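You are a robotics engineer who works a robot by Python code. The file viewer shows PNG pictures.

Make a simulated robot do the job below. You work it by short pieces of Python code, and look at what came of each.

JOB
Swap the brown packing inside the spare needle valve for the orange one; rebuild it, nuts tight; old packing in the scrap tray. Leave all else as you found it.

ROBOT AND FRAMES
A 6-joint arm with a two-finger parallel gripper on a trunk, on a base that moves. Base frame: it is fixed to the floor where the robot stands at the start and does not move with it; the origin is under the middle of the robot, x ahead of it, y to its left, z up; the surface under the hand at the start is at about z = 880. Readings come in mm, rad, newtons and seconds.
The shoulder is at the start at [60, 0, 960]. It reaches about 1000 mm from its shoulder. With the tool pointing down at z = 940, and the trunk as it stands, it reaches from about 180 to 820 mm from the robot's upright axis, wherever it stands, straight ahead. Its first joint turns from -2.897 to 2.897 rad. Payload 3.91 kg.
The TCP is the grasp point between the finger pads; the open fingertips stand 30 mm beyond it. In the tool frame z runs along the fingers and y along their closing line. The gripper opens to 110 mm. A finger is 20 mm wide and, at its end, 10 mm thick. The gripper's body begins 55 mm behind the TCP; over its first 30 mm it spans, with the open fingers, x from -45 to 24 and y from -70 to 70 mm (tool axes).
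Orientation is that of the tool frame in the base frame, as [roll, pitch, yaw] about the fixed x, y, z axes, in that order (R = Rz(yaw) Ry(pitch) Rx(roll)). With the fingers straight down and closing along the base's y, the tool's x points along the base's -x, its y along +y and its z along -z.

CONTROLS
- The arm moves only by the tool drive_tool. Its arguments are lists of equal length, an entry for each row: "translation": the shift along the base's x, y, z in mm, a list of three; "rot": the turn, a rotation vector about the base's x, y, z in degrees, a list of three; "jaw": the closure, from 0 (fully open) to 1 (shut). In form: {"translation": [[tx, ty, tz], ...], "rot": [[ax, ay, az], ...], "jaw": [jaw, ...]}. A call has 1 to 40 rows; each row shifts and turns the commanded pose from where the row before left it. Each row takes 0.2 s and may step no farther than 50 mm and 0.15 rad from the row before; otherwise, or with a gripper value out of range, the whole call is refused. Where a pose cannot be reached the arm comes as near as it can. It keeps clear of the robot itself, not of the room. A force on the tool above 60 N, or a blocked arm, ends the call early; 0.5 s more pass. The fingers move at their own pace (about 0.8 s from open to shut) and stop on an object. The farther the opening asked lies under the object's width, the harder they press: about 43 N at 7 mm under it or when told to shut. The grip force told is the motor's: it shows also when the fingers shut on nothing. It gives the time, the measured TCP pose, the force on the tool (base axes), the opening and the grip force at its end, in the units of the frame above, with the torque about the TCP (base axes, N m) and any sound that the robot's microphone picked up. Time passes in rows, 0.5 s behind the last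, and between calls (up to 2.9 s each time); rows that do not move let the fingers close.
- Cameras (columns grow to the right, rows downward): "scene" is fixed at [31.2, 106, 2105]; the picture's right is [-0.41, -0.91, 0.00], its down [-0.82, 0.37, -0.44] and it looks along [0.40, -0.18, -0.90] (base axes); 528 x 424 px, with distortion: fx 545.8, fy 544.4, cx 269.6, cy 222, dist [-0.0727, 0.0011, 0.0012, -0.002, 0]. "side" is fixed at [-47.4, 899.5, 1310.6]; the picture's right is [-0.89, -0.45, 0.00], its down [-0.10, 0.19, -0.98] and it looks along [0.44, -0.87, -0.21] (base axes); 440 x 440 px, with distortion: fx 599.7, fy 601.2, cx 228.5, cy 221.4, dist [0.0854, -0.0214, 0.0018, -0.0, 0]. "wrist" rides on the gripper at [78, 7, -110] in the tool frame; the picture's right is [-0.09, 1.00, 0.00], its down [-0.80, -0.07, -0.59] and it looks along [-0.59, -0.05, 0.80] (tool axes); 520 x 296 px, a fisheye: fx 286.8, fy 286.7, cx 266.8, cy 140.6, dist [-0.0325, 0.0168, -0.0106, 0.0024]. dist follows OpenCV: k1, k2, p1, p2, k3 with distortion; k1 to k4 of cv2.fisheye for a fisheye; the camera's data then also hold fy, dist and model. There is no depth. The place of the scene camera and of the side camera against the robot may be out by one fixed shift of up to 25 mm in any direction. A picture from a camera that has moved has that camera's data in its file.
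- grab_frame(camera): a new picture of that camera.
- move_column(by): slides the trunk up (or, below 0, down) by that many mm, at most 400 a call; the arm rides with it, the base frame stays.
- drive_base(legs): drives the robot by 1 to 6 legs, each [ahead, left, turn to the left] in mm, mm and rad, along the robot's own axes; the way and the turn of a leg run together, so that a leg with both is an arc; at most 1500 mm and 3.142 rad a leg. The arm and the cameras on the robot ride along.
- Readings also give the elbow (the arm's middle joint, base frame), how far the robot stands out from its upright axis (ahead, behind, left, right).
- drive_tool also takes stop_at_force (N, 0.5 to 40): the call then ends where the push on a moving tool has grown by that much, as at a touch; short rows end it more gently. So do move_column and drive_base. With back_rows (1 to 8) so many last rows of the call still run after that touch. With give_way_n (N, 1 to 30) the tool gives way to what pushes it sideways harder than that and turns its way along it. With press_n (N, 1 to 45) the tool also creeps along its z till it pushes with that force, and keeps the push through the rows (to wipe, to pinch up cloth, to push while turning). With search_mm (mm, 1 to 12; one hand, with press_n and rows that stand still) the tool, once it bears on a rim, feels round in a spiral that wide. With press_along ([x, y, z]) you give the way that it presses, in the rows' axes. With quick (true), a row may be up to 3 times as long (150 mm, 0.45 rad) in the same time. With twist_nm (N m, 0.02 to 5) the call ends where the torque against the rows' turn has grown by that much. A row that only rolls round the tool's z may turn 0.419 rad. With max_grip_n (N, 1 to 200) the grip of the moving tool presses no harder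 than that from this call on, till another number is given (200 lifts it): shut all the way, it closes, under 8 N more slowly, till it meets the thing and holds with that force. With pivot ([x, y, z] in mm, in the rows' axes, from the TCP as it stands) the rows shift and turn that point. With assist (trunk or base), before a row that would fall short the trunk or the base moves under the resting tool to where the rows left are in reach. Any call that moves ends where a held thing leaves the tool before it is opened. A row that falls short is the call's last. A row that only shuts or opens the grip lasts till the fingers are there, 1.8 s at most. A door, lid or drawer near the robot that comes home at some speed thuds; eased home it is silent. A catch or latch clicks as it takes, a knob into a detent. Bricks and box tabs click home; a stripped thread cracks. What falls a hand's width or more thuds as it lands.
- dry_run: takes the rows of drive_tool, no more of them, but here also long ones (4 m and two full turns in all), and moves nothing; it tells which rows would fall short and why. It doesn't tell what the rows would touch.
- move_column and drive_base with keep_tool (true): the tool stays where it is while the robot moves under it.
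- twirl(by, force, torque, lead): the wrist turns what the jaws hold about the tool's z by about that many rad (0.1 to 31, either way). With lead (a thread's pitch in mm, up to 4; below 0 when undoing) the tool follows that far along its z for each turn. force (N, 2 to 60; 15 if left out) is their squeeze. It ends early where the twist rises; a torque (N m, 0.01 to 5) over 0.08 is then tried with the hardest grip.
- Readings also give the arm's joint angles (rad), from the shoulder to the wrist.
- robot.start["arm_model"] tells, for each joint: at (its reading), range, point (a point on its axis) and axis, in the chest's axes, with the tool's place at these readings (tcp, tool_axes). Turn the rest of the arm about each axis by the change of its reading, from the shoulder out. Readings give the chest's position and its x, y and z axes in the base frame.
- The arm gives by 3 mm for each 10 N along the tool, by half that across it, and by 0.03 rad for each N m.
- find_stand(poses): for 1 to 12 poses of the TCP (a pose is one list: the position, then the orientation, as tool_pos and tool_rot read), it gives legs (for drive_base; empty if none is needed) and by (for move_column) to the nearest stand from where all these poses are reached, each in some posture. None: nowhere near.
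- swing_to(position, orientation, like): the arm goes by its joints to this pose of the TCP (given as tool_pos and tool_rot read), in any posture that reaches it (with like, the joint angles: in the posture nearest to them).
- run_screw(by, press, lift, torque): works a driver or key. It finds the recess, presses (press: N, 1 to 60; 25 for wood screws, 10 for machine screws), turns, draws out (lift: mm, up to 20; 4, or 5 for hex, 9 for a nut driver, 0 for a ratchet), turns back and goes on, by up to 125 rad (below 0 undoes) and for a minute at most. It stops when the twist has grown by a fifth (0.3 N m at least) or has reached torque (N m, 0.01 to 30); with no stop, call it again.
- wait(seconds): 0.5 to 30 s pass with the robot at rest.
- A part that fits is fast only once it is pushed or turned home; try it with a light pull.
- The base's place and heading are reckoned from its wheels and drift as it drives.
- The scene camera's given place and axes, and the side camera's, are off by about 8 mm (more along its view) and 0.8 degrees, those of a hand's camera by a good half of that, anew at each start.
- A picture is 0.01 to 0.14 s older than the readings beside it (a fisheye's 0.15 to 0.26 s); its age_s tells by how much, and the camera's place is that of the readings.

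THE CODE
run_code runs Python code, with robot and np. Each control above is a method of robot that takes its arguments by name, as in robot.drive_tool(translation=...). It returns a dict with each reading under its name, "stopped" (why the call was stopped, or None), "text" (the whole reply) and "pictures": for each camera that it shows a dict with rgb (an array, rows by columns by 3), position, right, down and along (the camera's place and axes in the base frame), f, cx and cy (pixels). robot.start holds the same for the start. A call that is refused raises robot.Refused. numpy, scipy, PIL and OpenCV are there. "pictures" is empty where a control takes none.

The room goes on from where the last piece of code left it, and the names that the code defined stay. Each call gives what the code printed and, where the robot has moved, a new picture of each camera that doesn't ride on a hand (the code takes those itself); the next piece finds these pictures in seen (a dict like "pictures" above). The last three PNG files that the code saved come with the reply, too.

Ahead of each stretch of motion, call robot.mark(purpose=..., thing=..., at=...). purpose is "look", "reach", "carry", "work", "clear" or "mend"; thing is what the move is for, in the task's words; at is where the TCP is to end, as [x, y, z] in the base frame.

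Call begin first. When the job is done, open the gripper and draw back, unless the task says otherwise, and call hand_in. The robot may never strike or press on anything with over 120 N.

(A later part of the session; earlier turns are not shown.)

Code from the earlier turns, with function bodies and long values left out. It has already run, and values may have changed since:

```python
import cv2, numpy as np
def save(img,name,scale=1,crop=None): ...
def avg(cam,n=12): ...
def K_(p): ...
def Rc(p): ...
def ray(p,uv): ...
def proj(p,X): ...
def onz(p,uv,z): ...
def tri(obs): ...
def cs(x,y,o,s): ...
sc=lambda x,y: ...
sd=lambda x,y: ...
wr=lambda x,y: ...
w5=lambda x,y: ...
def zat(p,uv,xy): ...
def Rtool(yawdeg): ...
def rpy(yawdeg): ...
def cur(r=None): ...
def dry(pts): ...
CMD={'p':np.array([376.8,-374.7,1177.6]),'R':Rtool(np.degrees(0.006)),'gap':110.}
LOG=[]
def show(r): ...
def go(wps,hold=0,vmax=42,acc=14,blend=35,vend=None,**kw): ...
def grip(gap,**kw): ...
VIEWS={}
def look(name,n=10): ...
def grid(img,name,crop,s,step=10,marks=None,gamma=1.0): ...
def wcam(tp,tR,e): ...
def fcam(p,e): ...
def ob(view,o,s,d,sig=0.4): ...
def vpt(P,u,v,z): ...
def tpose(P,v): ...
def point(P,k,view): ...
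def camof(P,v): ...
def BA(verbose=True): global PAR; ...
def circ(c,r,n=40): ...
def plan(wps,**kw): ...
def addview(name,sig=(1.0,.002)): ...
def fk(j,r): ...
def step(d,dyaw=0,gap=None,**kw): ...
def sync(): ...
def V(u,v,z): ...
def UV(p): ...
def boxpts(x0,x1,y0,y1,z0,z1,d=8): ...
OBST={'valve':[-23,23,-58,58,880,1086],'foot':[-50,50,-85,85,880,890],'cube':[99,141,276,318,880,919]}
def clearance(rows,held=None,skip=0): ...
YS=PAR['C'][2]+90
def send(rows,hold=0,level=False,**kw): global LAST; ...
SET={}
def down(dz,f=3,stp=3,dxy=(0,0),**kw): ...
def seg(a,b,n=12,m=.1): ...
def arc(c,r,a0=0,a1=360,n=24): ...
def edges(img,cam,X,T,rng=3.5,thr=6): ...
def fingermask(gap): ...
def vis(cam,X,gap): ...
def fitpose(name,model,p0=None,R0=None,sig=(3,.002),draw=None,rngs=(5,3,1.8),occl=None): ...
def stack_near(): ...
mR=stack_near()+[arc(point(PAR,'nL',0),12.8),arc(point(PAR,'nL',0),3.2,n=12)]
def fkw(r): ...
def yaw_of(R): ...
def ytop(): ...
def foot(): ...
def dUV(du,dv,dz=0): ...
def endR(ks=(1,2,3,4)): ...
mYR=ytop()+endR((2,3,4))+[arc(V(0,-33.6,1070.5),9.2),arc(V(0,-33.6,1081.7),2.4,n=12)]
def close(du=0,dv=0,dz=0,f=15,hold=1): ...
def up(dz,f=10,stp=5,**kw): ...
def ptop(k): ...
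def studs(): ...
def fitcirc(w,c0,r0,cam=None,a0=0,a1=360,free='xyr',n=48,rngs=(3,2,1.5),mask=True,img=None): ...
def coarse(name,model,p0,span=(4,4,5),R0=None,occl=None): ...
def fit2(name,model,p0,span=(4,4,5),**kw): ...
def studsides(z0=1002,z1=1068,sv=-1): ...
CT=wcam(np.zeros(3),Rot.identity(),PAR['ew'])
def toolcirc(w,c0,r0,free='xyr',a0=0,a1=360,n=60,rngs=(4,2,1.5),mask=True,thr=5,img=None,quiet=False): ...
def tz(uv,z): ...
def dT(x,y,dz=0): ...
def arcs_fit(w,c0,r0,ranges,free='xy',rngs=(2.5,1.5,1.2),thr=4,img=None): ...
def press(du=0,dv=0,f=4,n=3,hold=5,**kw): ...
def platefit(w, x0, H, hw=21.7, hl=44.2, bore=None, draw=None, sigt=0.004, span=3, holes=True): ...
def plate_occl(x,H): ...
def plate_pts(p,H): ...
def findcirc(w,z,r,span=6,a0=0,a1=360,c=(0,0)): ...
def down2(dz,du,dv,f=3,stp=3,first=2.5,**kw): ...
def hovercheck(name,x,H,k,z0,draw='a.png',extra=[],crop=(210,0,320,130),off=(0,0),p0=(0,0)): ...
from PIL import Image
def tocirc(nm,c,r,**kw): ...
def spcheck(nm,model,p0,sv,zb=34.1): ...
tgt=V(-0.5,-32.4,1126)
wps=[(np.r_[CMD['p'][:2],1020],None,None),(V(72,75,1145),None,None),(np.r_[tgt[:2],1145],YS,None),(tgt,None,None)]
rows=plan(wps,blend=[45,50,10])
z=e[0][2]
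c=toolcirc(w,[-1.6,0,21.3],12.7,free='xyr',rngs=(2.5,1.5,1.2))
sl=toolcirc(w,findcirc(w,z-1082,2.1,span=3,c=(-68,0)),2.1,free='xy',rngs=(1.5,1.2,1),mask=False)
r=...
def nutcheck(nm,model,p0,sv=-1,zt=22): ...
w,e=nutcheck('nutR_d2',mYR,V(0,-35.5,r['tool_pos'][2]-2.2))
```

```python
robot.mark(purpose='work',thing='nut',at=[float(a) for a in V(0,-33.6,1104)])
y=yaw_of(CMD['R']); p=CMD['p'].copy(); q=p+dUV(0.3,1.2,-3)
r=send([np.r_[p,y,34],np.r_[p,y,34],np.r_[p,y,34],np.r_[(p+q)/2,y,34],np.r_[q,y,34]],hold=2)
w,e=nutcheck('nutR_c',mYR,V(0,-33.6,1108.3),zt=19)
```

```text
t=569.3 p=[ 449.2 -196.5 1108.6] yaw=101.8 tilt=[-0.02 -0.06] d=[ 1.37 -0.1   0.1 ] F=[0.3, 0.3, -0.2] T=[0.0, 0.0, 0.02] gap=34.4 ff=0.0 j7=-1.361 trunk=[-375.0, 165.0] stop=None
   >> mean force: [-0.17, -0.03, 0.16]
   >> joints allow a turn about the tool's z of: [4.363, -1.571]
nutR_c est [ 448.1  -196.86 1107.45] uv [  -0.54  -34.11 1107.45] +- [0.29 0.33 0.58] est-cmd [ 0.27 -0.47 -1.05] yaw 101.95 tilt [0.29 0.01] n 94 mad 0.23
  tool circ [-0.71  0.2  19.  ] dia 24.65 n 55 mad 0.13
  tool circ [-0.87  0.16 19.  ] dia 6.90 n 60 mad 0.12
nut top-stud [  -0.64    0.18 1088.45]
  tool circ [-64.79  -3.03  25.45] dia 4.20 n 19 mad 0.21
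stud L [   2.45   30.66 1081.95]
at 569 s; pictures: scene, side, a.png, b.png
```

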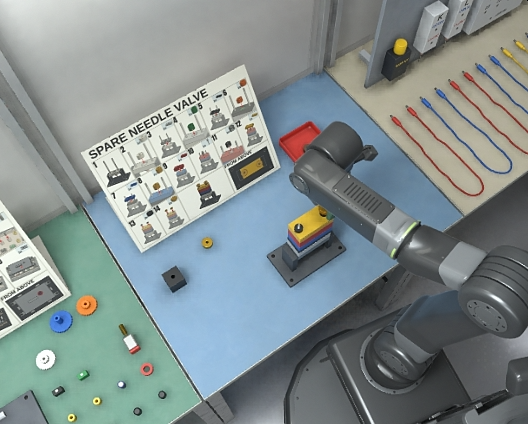

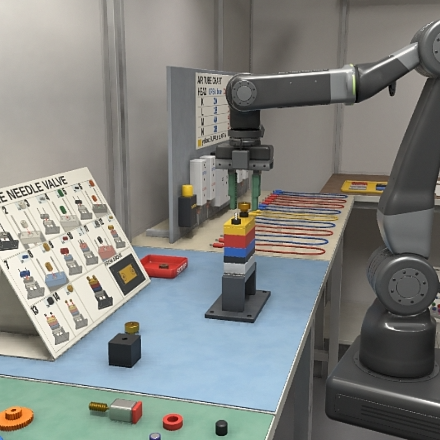

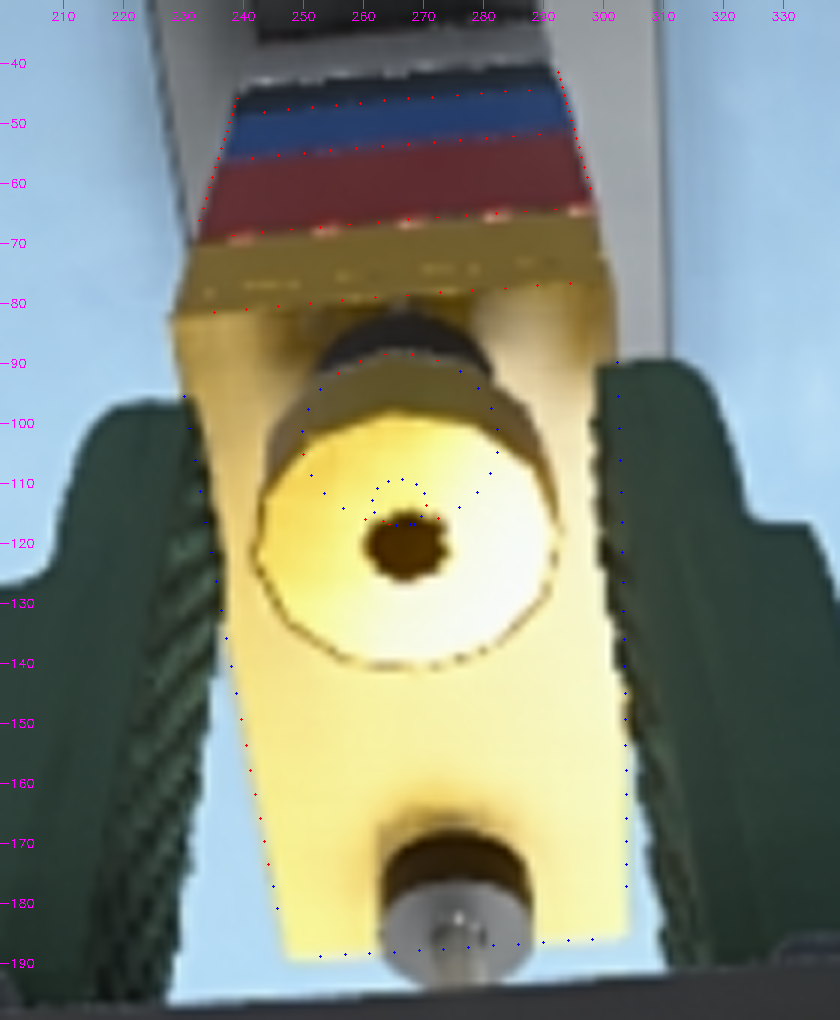

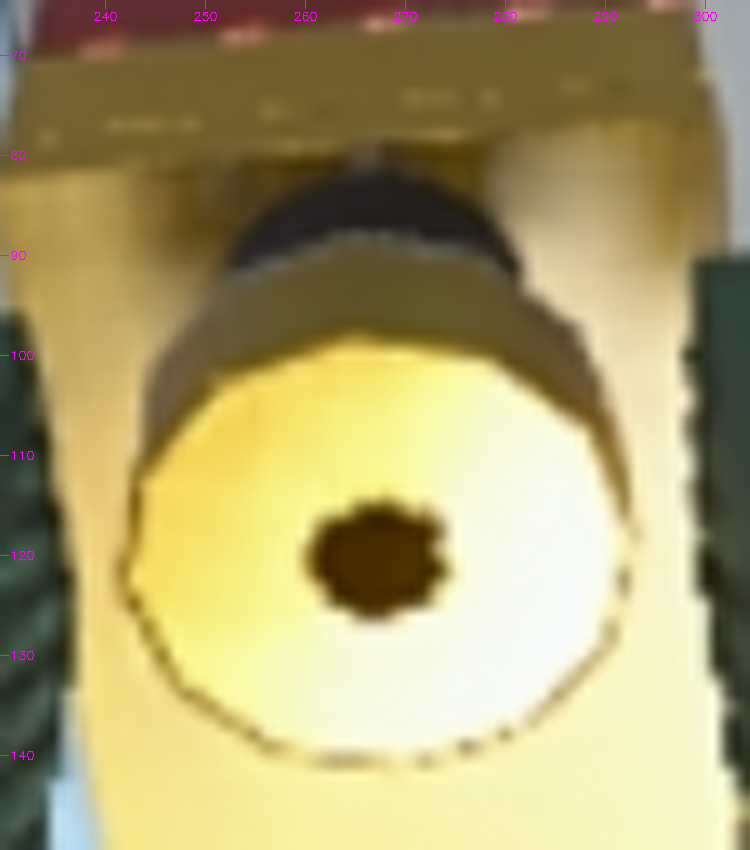

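```python
r=robot.twirl(by=31,force=15,torque=0.6,lead=1.0); LAST=r; print(r['text']); sync(); CMD['gap']=r['finger_gap']
w=look('nutR_t1',8); grid(w['f32'],'a.png',(190,30,350,200),6);
```

```text
t: 631.6
tool_pos: [447.7, -195.7, 1105.3]
tool_rot: [3.138, 0.0, 0.908]
contact_force: [-0.3, 0.7, -0.4]
mean force: [-0.19, -0.24, -0.83]
torque: [0.05, 0.01, -0.03]
finger_gap: 41.3
finger_force: 0.1
joint angles: [-0.414, 0.014, 0.0, 1.642, -0.003, 1.484, 2.653]
elbow: [97.4, -282.1, 1390.5]
trunk travel left (down, up): [-375.0, 165.0]
robot x, y, heading: [78.9, -263.1, 0.01]
stands out: [449.0, 280.0, 280.0, 280.0]
chest position: [78.0, -263.1, 960.2]
chest axes: [[1.0, 0.0059, -0.0001], [-0.0059, 1.0, -0.0001], [0.0001, 0.0001, 1.0]]
fingers rolled: 19.722
strokes: 7
at 632 s; pictures: scene, side, a.png
```

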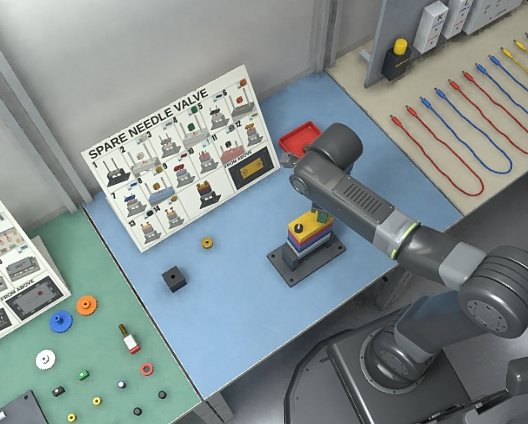

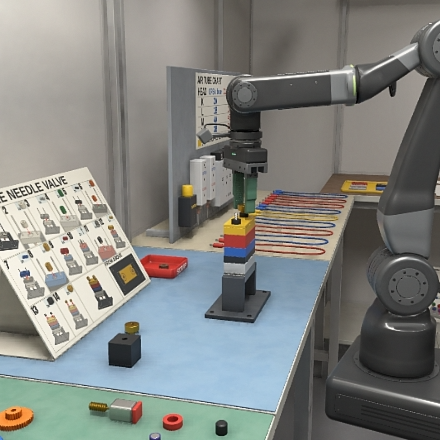

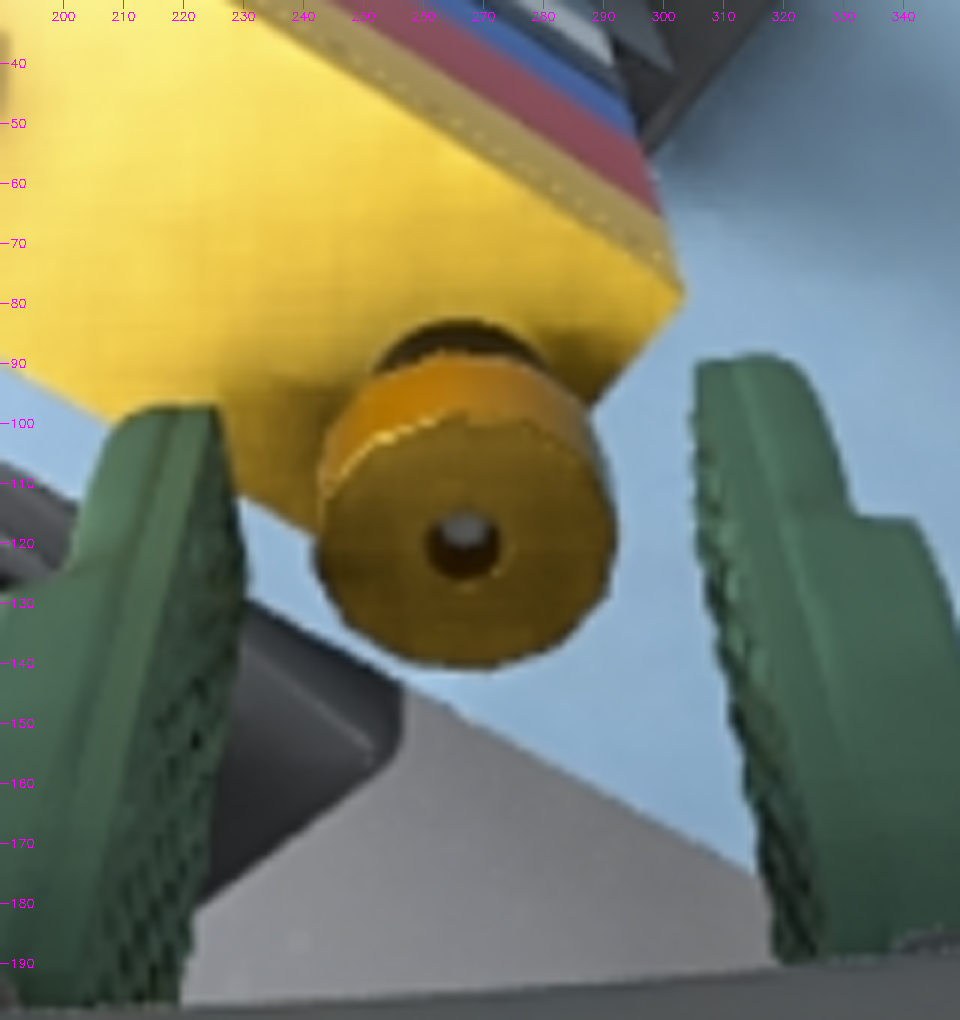

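```python
r=robot.twirl(by=18,force=15,torque=0.6,lead=1.0); LAST=r; print(r['text']); sync(); CMD['gap']=r['finger_gap']
w=look('nutR_t2',8); grid(w['f32'],'a.png',(190,30,350,200),6); print(yaw_of(CMD['R']))
```

```text
t: 684.1
tool_pos: [449.0, -195.4, 1103.4]
tool_rot: [-3.138, 0.007, -3.027]
contact_force: [0.6, 0.0, -0.4]
mean force: [-0.03, 0.0, -0.03]
torque: [0.02, 0.0, 0.0]
finger_gap: 41.5
finger_force: 0.0
joint angles: [-0.415, 0.014, 0.0, 1.648, -0.007, 1.473, 0.307]
elbow: [97.4, -282.1, 1390.5]
trunk travel left (down, up): [-375.0, 165.0]
robot x, y, heading: [78.9, -263.1, 0.01]
stands out: [418.0, 280.0, 280.0, 280.0]
chest position: [78.0, -263.1, 960.2]
chest axes: [[1.0, 0.0059, -0.0001], [-0.0059, 1.0, -0.0001], [0.0001, 0.0001, 1.0]]
fingers rolled: 6.51
strokes: 6
stopped: it turns too hard, or the strokes slip, at about 0.39 N m
6.565675413899811
at 684 s; pictures: scene, side, a.png
```

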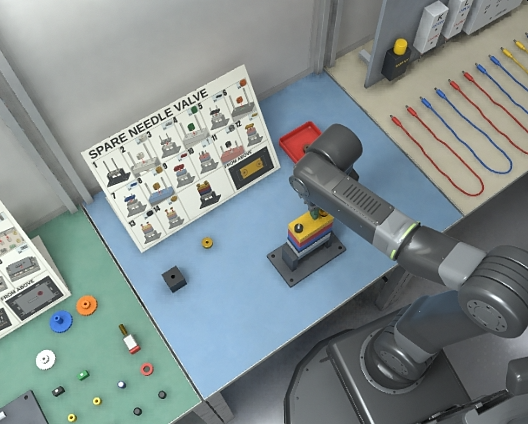

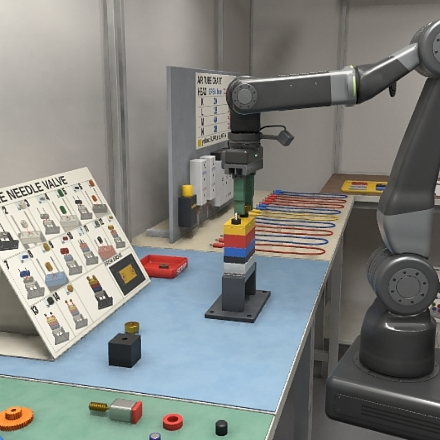

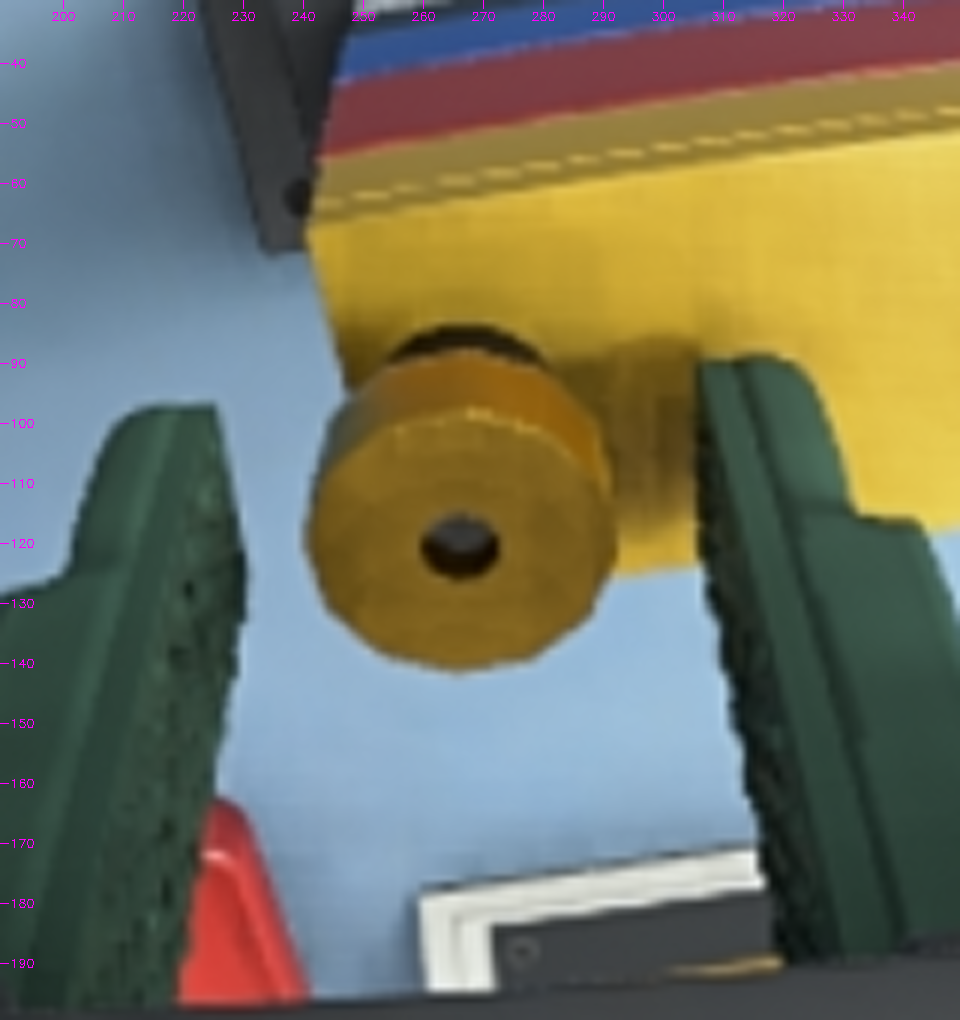

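```python
w=look('nutR_t2',20)
ims=[grid(VIEWS[n]['f32'],None,(232,55,302,150),7) for n in('nutR_t2','atR','atR2')]
Image.fromarray(np.hstack(ims)).save('a.png')
for n,p0 in(('nutR_t2',V(0,-33.6,1102.5)),('atR',V(.7,-32.3,1104.8))):
    e=fit2(n,mR,p0,span=(3,3,3)); z=e[0][2]; ww=VIEWS[n]
    c=toolcirc(ww,findcirc(ww,z-1085.2,12.7,span=3),12.7,free='xyr',rngs=(2,1.5,1.2)); h=toolcirc(ww,c[:3],3.3,free='xyr',rngs=(2,1.5,1.2),a0=90,a1=270)
    print('nut centre',UV(e[0]+e[1].apply(c[:3])),'hole',UV(e[0]+e[1].apply(h[:3])))
    s=toolcirc(ww,[c[0],c[1],z-1060.5],9.15,free='xy',rngs=(2,1.5,1.2),a0=-45,a1=45,mask=False); print('spacer foot',UV(e[0]+e[1].apply(s[:3])))
```

```text
nutR_t2 est [ 448.48 -196.53 1101.42] uv [  -0.09  -33.86 1101.42] +- [0.14 0.19 0.24] est-cmd [-0.52 -1.13 -1.98] yaw 6.59 tilt [0.45 0.43] n 117 mad 0.26
  tool circ [ 0.86 -0.08 16.22] dia 25.70 n 55 mad 0.22
  tool circ [ 0.92 -0.2  16.22] dia 6.46 n 60 mad 0.04
nut centre [  -0.81  -33.76 1085.19] hole [  -0.88  -33.88 1085.19]
  tool circ [ 0.63  0.06 40.92] dia 18.30 n 58 mad 0.04
spacer foot [  -0.34  -33.5  1060.5 ]
atR est [ 449.   -194.84 1104.79] uv [   0.76  -32.31 1104.79] +- [0.11 0.14 0.15] est-cmd [0.7  0.16 1.29] yaw 10.58 tilt [-0.47 -0.31] n 160 mad 0.12
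  tool circ [ 0.44 -0.98 19.59] dia 25.85 n 56 mad 0.18
  tool circ [ 0.7  -0.94 19.59] dia 6.66 n 60 mad 0.05
nut centre [   0.12  -33.35 1085.21] hole [  -0.13  -33.31 1085.21]
  tool circ [ 0.27 -0.92 44.29] dia 18.30 n 56 mad 0.08
spacer foot [   0.06  -33.39 1060.51]
at 684 s; pictures: a.png
```

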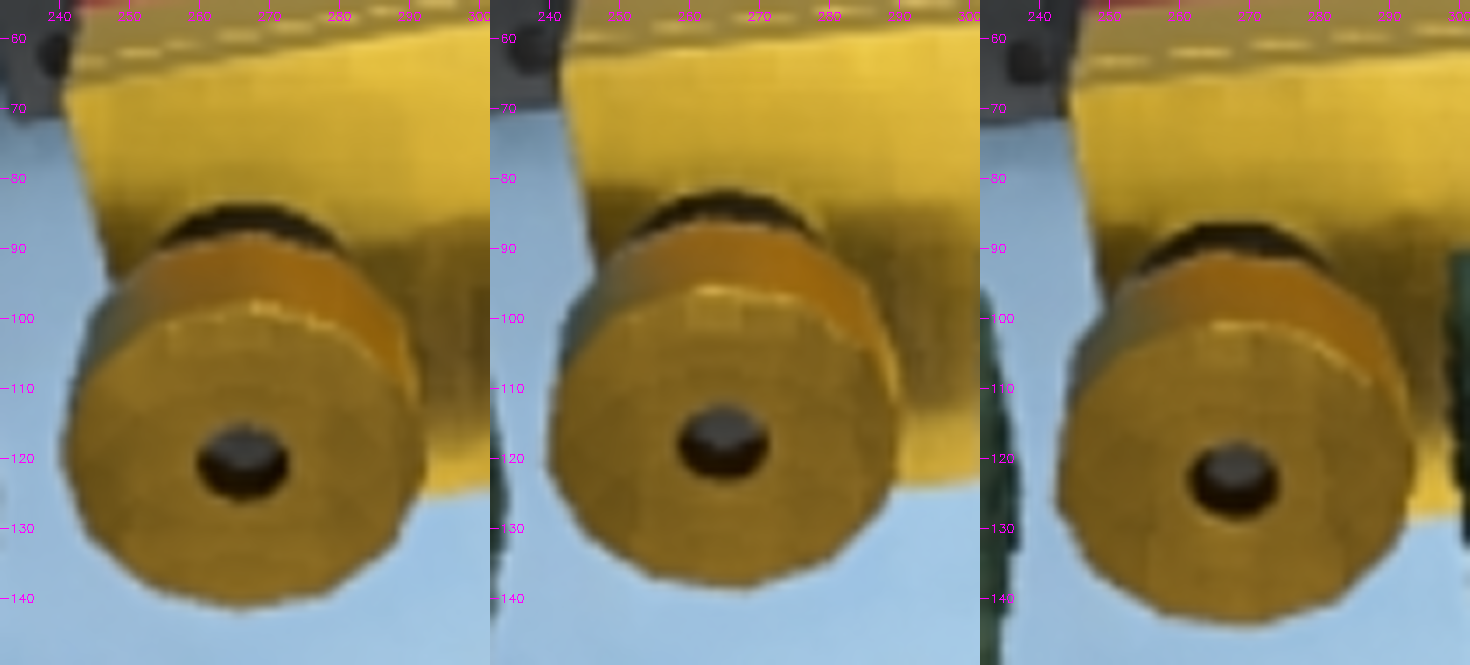

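```python
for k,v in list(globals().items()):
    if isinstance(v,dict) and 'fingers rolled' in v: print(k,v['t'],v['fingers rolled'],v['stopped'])
print(r.keys())
for p,y,rr in LOG[:22]: print(rr['t'],np.round(UV(p),1),round(y,1),rr['torque'],rr['finger_gap'],rr['finger_force'],rr['stopped'])
```

```text
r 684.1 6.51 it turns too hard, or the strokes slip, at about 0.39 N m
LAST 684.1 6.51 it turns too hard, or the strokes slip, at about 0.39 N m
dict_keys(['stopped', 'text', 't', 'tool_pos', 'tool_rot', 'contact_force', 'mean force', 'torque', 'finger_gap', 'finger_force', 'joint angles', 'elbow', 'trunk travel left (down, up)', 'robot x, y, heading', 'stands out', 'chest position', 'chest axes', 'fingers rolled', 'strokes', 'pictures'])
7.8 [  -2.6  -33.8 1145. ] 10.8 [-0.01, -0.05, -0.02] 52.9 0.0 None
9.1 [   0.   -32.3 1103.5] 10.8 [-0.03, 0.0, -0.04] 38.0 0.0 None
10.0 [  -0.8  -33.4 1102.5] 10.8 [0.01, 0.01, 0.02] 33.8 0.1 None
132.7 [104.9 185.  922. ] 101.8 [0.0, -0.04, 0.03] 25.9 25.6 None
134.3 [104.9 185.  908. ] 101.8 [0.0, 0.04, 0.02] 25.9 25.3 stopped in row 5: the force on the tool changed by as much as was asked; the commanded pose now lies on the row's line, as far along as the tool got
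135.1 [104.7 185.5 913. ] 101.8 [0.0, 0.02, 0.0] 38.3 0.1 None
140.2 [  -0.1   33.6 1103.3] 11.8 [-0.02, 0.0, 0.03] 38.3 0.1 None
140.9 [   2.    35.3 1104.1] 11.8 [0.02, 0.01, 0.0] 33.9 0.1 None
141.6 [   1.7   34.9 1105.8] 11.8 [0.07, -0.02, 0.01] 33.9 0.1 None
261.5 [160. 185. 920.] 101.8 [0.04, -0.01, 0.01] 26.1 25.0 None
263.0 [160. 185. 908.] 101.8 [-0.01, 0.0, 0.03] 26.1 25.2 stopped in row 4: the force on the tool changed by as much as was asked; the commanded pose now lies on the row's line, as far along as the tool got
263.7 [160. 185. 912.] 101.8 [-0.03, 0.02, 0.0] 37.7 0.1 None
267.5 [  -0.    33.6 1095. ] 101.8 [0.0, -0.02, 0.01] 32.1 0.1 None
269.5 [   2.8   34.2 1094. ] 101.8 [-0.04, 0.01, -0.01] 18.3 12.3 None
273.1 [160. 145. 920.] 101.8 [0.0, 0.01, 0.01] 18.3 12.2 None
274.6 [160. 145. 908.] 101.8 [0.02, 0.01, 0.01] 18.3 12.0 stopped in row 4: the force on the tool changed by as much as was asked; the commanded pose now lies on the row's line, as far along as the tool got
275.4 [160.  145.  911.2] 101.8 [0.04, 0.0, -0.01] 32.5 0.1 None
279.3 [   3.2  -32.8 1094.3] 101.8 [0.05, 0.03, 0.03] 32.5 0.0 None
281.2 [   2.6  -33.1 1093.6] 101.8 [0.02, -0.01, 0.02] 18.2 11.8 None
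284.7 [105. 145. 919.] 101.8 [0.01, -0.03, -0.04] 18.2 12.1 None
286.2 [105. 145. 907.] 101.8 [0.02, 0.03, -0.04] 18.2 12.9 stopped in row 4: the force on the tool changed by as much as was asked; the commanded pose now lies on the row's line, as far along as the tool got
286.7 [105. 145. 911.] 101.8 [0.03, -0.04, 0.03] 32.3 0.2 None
at 684 s; pictures: none, as the robot has not moved
```

```python
CMD['gap']=41.5
robot.mark(purpose='reach',thing='nut',at=[float(a) for a in SET['nutL'][0]])
P=SET['nutL'][0]+dUV(-2.0,0.8,2.5)
wps=[(np.r_[CMD['p'][:2],1142],None,None),(V(108,85,1142),11.8,None),(np.r_[P[:2],1000],11.8,None),(P,11.8,None)]
rows=plan(wps,blend=[14,60,40]); clearance(rows)
print(np.round(np.c_[UV(rows[:,:3]),rows[:,3:]],0))
print(OBST)
```

```text
clr ('fing', 'valve') [0, 19, 26, 30, 50, 69, 88, 104, 123, 142, 153, 154, 154, 154]
  clr ('fing', 'smalls') [246, 262, 250, 234, 222, 207, 182, 152, 120, 87, 49, 16, 0, 0]
[[   1.  -33. 1113.    7.   42.]
 [   2.  -32. 1135.    7.   42.]
 [  24.   -7. 1142.    8.   42.]
 [  51.   22. 1142.    9.   42.]
 [  77.   51. 1141.   10.   42.]
 [ 101.   81. 1131.   11.   42.]
 [ 119.  108. 1108.   12.   42.]
 [ 131.  131. 1077.   12.   42.]
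 [ 142.  153. 1046.   12.   42.]
 [ 153.  174. 1013.   12.   42.]
 [ 158.  185.  975.   12.   42.]
 [ 158.  186.  941.   12.   42.]
 [ 158.  186.  921.   12.   42.]
 [ 158.  186.  914.   12.   42.]]
{'valve': [-23, 23, -58, 58, 880, 1086], 'foot': [-50, 50, -85, 85, 880, 890], 'cube': [99, 141, 276, 318, 880, 919], 'yellow': [-122, -78, 146, 234, 880, 901], 'smalls': [92, 173, 135, 198, 880, 895], 'tray': [185, 296, -234, -123, 880, 904], 'panel': [305, 330, -900, -440, 880, 1400], 'box': [255, 310, -540, -480, 910, 1045], 'wall': [400, 450, -600, 400, 880, 2000]}
at 684 s; pictures: none, as the robot has not moved
```

```python
r=go(wps,blend=[14,60,40],hold=3,level=True)
w=look('nutL_p',8); zt=r['tool_pos'][2]-879.2-14.2; print('zt',zt)
c=toolcirc(w,findcirc(w,zt,12.7,span=5),12.7,free='xyr',rngs=(2.5,1.5,1.2)); h=toolcirc(w,c[:3],3.4,free='xyr',rngs=(2,1.5,1.2))
grid(w['f32'],'a.png',(205,65,330,160),7,marks=[(proj(CT,arc(q[:3],q[3],0,360,40)[0]),(255,0,255)) for q in(c,h)]);
w0=VIEWS['nutL_set']; print(w0['meas'][0]); toolcirc(w0,findcirc(w0,18.6,12.7,span=5),12.7,free='xyr',rngs=(2.5,1.5,1.2))
```

```text
rows 14
t=688.4 p=[559.7  49.9 913.3] yaw=12.0 tilt=[ 0.19 -0.05] d=[ 1.12 -0.87 -1.2 ] F=[-0.8, -0.3, -0.6] T=[0.0, -0.01, 0.0] gap=41.5 ff=0.1 j7=0.553 trunk=[-375.0, 165.0] stop=None
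   >> mean force: [0.26, -0.03, -0.07]
   >> joints allow a turn about the tool's z of: [2.443, -3.491]
zt 19.89999999999991
  tool circ [-1.55 -0.23 19.9 ] dia 26.35 n 58 mad 0.20
  tool circ [-1.72 -0.22 19.9 ] dia 6.29 n 60 mad 0.06
[561.2  50.9 911.4]
  tool circ [-0.8  -0.09 18.6 ] dia 25.24 n 32 mad 0.18
at 688 s; pictures: scene, side, a.png
```

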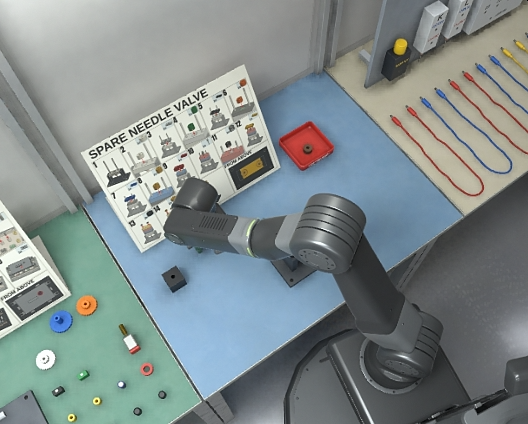

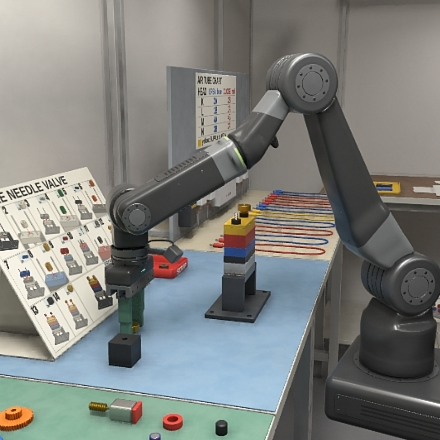

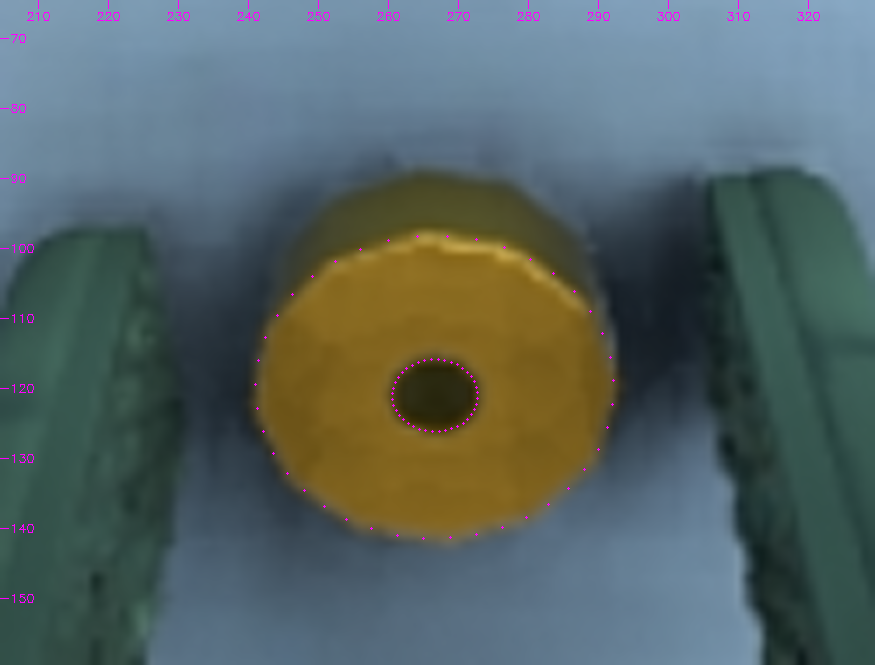

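```python
r=close(1.6,0,0,f=20,hold=2)
w=look('nutL_p2',8); zt=r['tool_pos'][2]-893.2; print('zt',zt)
c=toolcirc(w,findcirc(w,zt,12.7,span=3),12.7,free='xyr',rngs=(2.5,1.5,1.2)); h=toolcirc(w,c[:3],3.2,free='xyr',rngs=(2,1.5,1.2))
grid(w['f32'],'a.png',(205,65,330,160),7,marks=[(proj(CT,arc(q[:3],q[3],0,360,40)[0]),(255,0,255)) for q in(c,h)]);
import types
print(len(mR),[ (m[0][0]-V(0,0,0)).round(0).tolist() for m in mR])
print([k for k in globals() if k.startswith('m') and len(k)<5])
```

```text
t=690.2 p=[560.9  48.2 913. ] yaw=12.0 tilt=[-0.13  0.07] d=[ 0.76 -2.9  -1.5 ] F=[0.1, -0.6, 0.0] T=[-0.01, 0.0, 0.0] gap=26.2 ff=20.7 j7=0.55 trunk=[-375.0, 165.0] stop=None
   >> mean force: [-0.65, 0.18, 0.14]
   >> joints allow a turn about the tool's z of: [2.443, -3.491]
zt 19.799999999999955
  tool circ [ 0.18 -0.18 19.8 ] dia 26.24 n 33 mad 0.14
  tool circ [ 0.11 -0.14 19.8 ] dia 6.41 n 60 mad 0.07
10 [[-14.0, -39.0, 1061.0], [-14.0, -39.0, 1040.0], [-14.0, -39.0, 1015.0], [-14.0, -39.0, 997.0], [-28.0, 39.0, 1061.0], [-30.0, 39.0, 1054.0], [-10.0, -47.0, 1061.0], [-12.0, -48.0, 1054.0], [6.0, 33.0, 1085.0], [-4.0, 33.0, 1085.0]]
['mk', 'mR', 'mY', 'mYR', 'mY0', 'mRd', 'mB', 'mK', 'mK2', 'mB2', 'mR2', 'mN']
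at 690 s; pictures: scene, side, a.png
```

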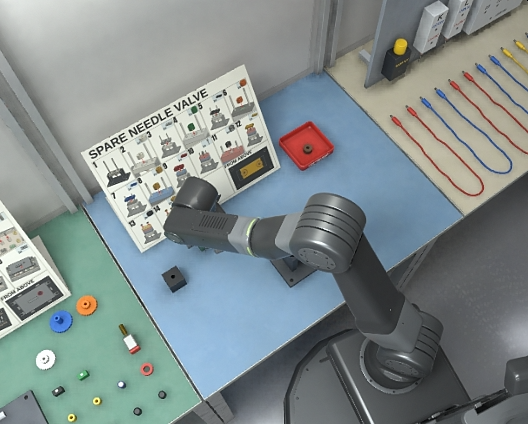

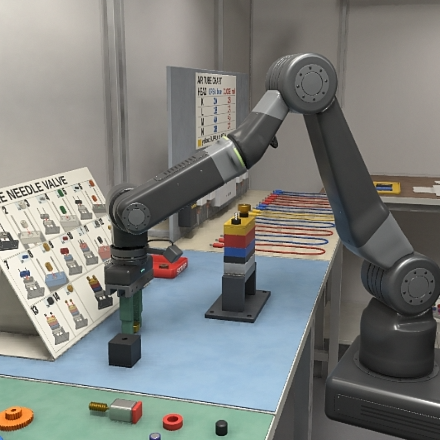

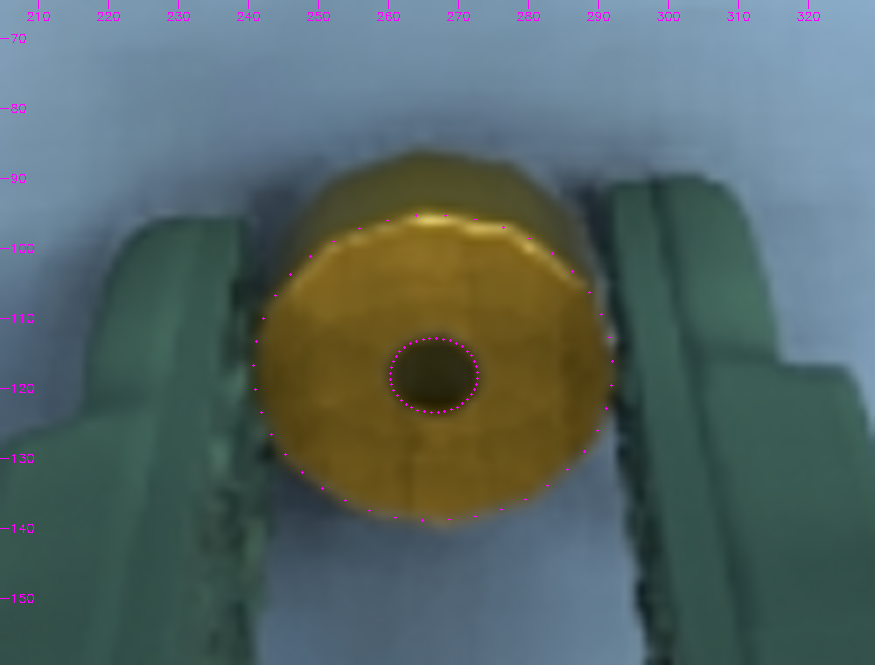

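```python
tgt=V(0.2,35.4,1124.5)
robot.mark(purpose='carry',thing='nut',at=[float(a) for a in V(0,33.6,1109)])
wps=[(np.r_[CMD['p'][:2],1020],None,None),(V(90,118,1144),None,None),(np.r_[tgt[:2],1144],None,None),(tgt,None,None)]
rows=plan(wps,blend=[45,50,10]); clearance(rows,held=boxpts(-13,13,-13,13,20,35))
print(np.round(np.c_[UV(rows[:,:3]),rows[:,3:]],0))
r=go(wps,blend=[45,50,10],hold=3)
w=look('nutL_h',10)
mL=mR[:8]+[arc(V(0,-33.6,1085.2),12.85,n=36),arc(V(0,-33.6,1085.2),3.25,n=16)]
e=fit2('nutL_h',mL,V(0,33.6,r['tool_pos'][2]-1.1),draw=('a.png',(130,0,340,160),5))
z=e[0][2]
c=toolcirc(w,[0,0,19.8],12.9,free='xyr',rngs=(2.5,1.5,1.2))
print('nut-stud',UV(e[0]+e[1].apply([c[0],c[1],34.5]))-[0,33.6,1082])
s=toolcirc(w,[0,0,z-1060.5],9.15,free='xy',rngs=(3,2,1.2),a0=-70,a1=70,mask=False); print('spacer foot',UV(e[0]+e[1].apply(s[:3])))
grid(w['f32'],'b.png',(230,60,305,145),10);
```

```text
clr ('fing', 'valve') [161, 161, 161, 155, 137, 114, 94, 67, 37, 23, 22, 9, 3]
  clr ('fing', 'smalls') [0, 15, 49, 87, 121, 151, 181, 204, 217, 226, 239, 232, 227]
[[ 160.  186.  923.   12.    0.]
 [ 160.  186.  945.   12.    0.]
 [ 160.  186.  980.   12.    0.]
 [ 155.  181. 1017.   12.    0.]
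 [ 142.  169. 1051.   12.    0.]
 [ 125.  152. 1081.   12.    0.]
 [ 108.  136. 1111.   12.    0.]
 [  86.  115. 1134.   12.    0.]
 [  59.   90. 1144.   12.    0.]
 [  31.   64. 1144.   12.    0.]
 [   7.   42. 1144.   12.    0.]
 [   0.   35. 1131.   12.    0.]
 [   0.   35. 1124.   12.    0.]]
rows 13
t=694.1 p=[ 434.4 -128.6 1123.4] yaw=12.0 tilt=[ 0.05 -0.26] d=[-0.2   0.07 -1.1 ] F=[-0.1, 0.3, -1.3] T=[0.0, 0.02, -0.04] gap=26.2 ff=21.3 j7=0.419 trunk=[-375.0, 165.0] stop=None
   >> mean force: [-0.15, 0.06, -0.59]
   >> joints allow a turn about the tool's z of: [2.443, -3.316]
nutL_h est [ 431.39 -129.91 1123.91] uv [  -3.2    34.85 1123.91] +- [0.23 0.17 0.19] est-cmd [-3.21 -1.23 -0.59] yaw 12.11 tilt [-0.11 -0.18] n 160 mad 0.24
  tool circ [ 0.2  -0.14 19.8 ] dia 26.31 n 27 mad 0.15
nut-stud [-3.49  1.01  7.41]
  tool circ [-0.5   1.72 63.41] dia 18.30 n 39 mad 0.39
spacer foot [  -2.87   36.4  1060.49]
at 694 s; pictures: scene, side, a.png, b.png
```

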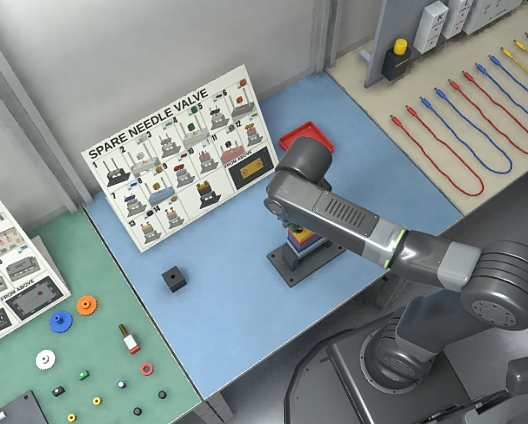

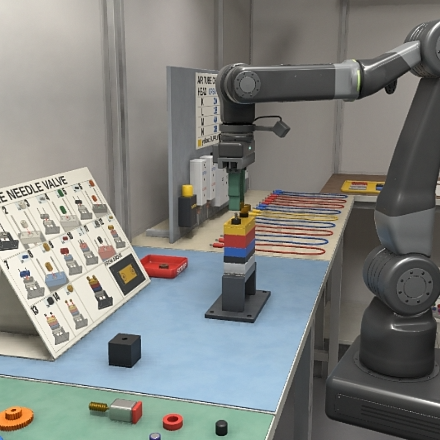

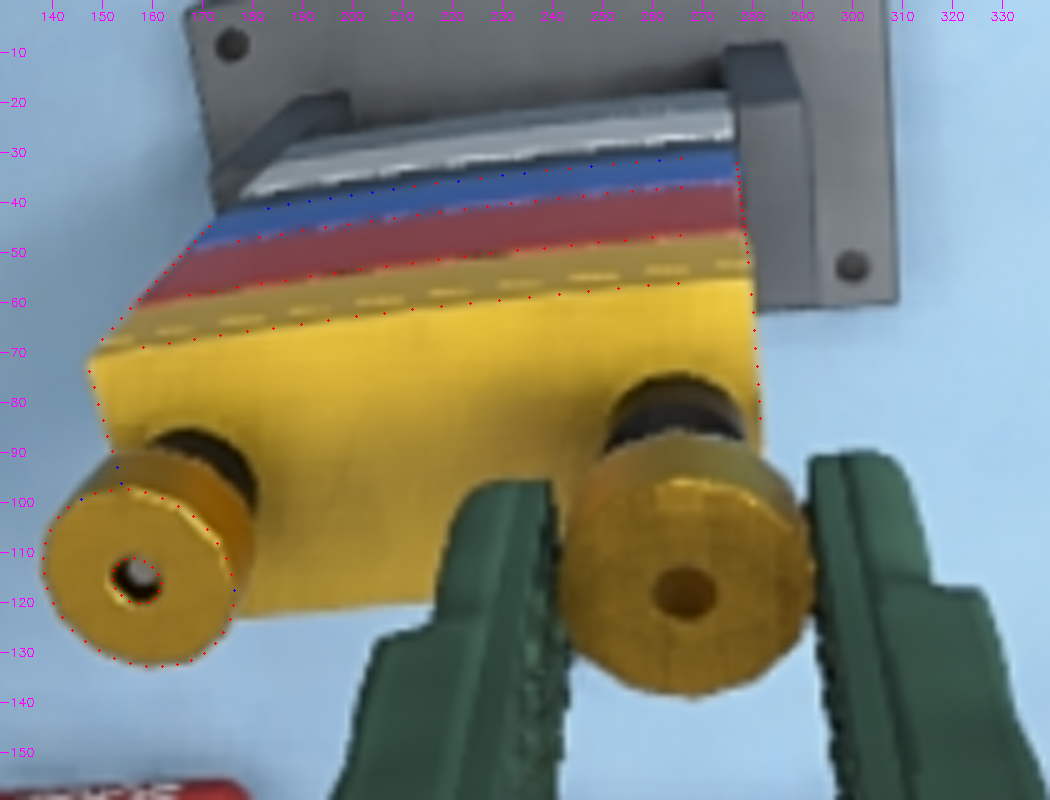

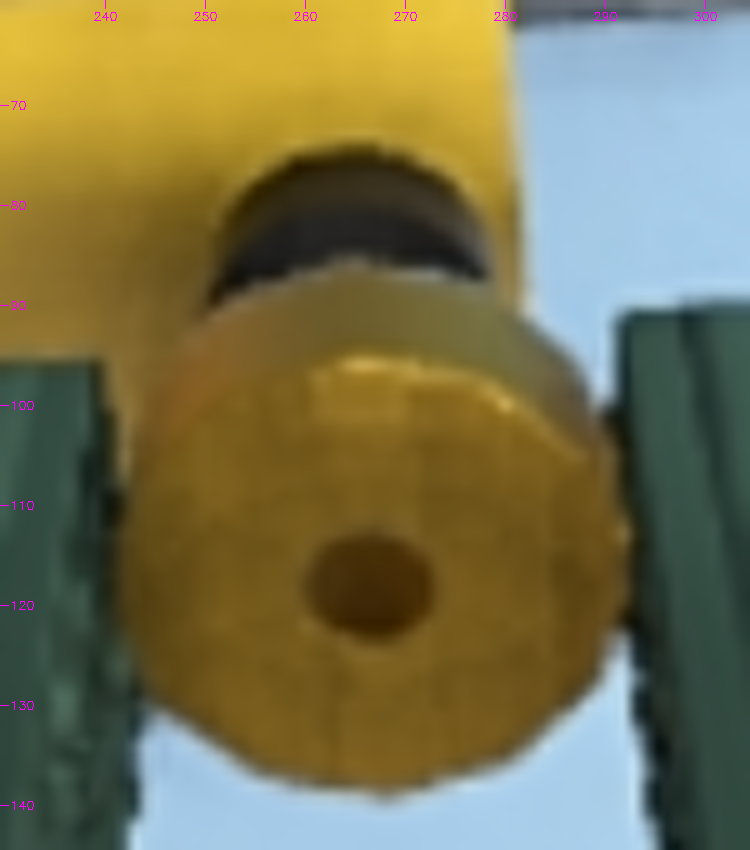

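```python
s=toolcirc(w,[-3,-1.2,z-1060.5],9.15,free='xy',rngs=(2,1.5,1.2),a0=-65,a1=65,mask=False); print('spacer foot',UV(e[0]+e[1].apply(s[:3])))
n=toolcirc(w,[-3,-68.5,z-1085.2],12.85,free='xyr',rngs=(2,1.5,1.2),mask=False); print('nut R',UV(e[0]+e[1].apply(n[:3])))
for nm in('atL','atL2','atL3'):
    ww=VIEWS[nm]; ee=fit2(nm,mR,ww['est'][0],span=(1,1,1)); zz=ee[0][2]; d=ee[1].inv().apply(V(0,33.6,1060.5)-ee[0])
    s2=toolcirc(ww,d,9.15,free='xy',rngs=(2,1.5,1.2),a0=-45,a1=45,mask=False); print('   spacer foot',UV(ee[0]+ee[1].apply(s2[:3])))
    d=ee[1].inv().apply(V(0,33.6,1085.2)-ee[0]); s2=toolcirc(ww,d,12.85,free='xyr',rngs=(2,1.5,1.2)); print('   nut',UV(ee[0]+ee[1].apply(s2[:3])))
```

```text
tool circ [-3.11 -1.6  63.41] dia 18.30 n 60 mad 0.06
spacer foot [  -0.24   33.1  1060.5 ]
  tool circ [ -2.6  -68.23  38.71] dia 26.09 n 57 mad 0.15
nut R [  -0.33  -33.47 1085.38]
atL est [ 433.93 -132.35 1100.98] uv [  -1.21   31.93 1100.98] +- [0.16 0.11 0.25] est-cmd [-0.79 -1.84 -2.32] yaw 11.65 tilt [-0.17 -0.43] n 157 mad 0.19
  tool circ [-1.44  1.74 40.46] dia 18.30 n 60 mad 0.07
   spacer foot [   0.05   33.4  1060.5 ]
  tool circ [-1.25  1.77 15.76] dia 25.83 n 52 mad 0.22
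   nut [  -0.03   33.59 1085.2 ]
atL2 est [ 435.3  -129.11 1101.54] uv [   0.79   34.82 1101.54] +- [0.17 0.11 0.24] est-cmd [-1.09 -0.75 -2.56] yaw 11.73 tilt [-0.2  -0.38] n 153 mad 0.17
  tool circ [ 0.57 -1.24 41.05] dia 18.30 n 58 mad 0.11
   spacer foot [   0.02   33.35 1060.5 ]
  tool circ [ 0.77 -1.25 16.35] dia 25.82 n 43 mad 0.22
   nut [  -0.06   33.48 1085.2 ]
atL3 est [ 434.8  -129.79 1102.38] uv [   0.16   34.27 1102.38] +- [0.15 0.1  0.23] est-cmd [-1.39 -0.92 -3.42] yaw 11.76 tilt [-0.18 -0.38] n 154 mad 0.16
  tool circ [ 0.02 -0.64 41.88] dia 18.30 n 59 mad 0.09
   spacer foot [  -0.04   33.38 1060.5 ]
  tool circ [ 0.13 -0.62 17.18] dia 25.80 n 47 mad 0.25
   nut [  -0.05   33.54 1085.2 ]
at 694 s; pictures: none, as the robot has not moved
```

```python
y=yaw_of(CMD['R']); p=CMD['p'].copy(); d=dUV(2.5,-1.1,-5)
r=send([np.r_[p+d*k,y,0] for k in(.5,1)],hold=2)
def chkL(nm,z0,p0=(0,33.6)):
    w=look(nm,10); e=fit2(nm,mL,V(p0[0],p0[1],z0),span=(3,3,3)); z=e[0][2]
    c=toolcirc(w,[0,0,19.8],12.9,free='xyr',rngs=(2.5,1.5,1.2))
    print('nut-stud',UV(e[0]+e[1].apply([c[0],c[1],34.5]))-[-.28,33.5,1082])
    d=e[1].inv().apply(V(-.24,33.2,1060.5)-e[0]); s=toolcirc(w,d,9.15,free='xy',rngs=(2,1.5,1.2),a0=-50,a1=50,mask=False); print('spacer foot',UV(e[0]+e[1].apply(s[:3])))
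    grid(w['f32'],'b.png',(230,60,305,145),10); return w,e
w,e=chkL('nutL_h2',1119)
```

```text
t=695.0 p=[ 436.7 -129.  1117.9] yaw=12.0 tilt=[ 0.05 -0.26] d=[-0.57  0.24 -1.6 ] F=[-0.1, 0.4, -0.6] T=[0.03, 0.0, 0.04] gap=26.2 ff=20.6 j7=0.414 trunk=[-375.0, 165.0] stop=None
   >> mean force: [-0.02, 0.15, -0.63]
   >> joints allow a turn about the tool's z of: [2.443, -3.316]
nutL_h2 est [ 435.08 -130.48 1117.97] uv [   0.3    33.53 1117.97] +- [0.2  0.18 0.18] est-cmd [-2.19 -1.25 -1.53] yaw 12.19 tilt [-0.27 -0.15] n 161 mad 0.23
  tool circ [ 0.2  -0.14 19.8 ] dia 26.31 n 27 mad 0.16
nut-stud [ 0.2  -0.17  1.47]
  tool circ [ 0.3  -0.31 57.47] dia 18.30 n 60 mad 0.04
spacer foot [  -0.29   33.13 1060.5 ]
at 695 s; pictures: scene, side, b.png
```

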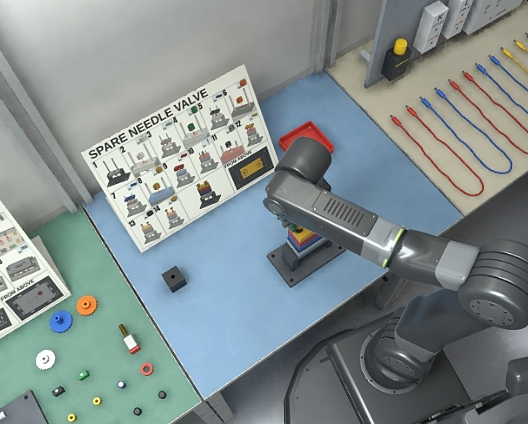

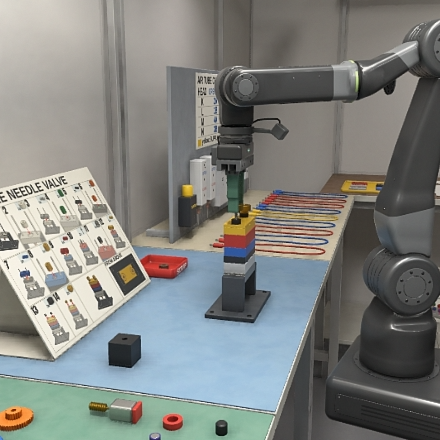

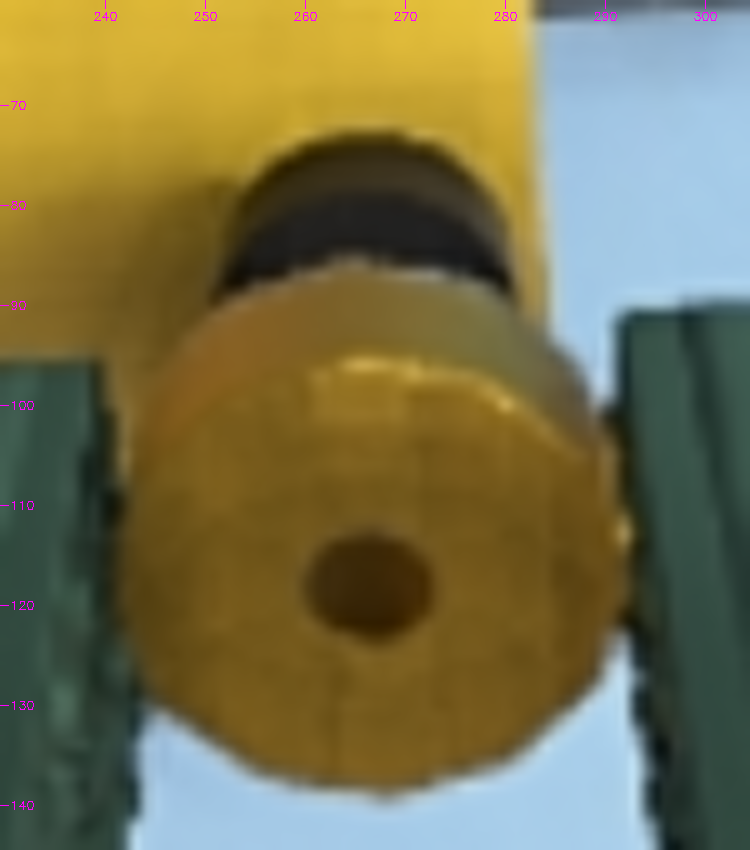

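```python
r=down(15,f=3,stp=2.5)
w,e=chkL('nutL_d',r['tool_pos'][2]-0.3)
print('nut top z',e[0][2]-19.8)
```

```text
t=696.7 p=[ 435.9 -129.2 1108.4] yaw=12.0 tilt=[ 0.03 -0.15] d=[-1.37  0.04  3.9 ] F=[-0.8, 2.5, 0.5] T=[0.06, 0.04, -0.02] gap=26.2 ff=20.6 j7=0.408 trunk=[-375.0, 165.0] stop=stopped in row 6: the force on the tool changed by as much as was asked; the commanded pose now lies on the row's line, as far along as the tool got
   >> joints allow a turn about the tool's z of: [2.443, -3.316]
   >> stopped in row 6: the force on the tool changed by as much as was asked; the commanded pose now lies on the row's line, as far along as the tool got
nutL_d est [ 435.5  -130.49 1107.91] uv [   0.71   33.44 1107.91] +- [0.18 0.13 0.16] est-cmd [-1.77 -1.25 -0.49] yaw 12.15 tilt [-0.09 -0.06] n 164 mad 0.24
  tool circ [ 0.3  0.1 19.8] dia 26.09 n 30 mad 0.15
nut-stud [ 0.63  0.01 -8.59]
  tool circ [ 0.84 -0.3  47.41] dia 18.30 n 60 mad 0.04
spacer foot [  -0.22   33.1  1060.5 ]
nut top z 1088.1065684330647
at 697 s; pictures: scene, side, b.png
```

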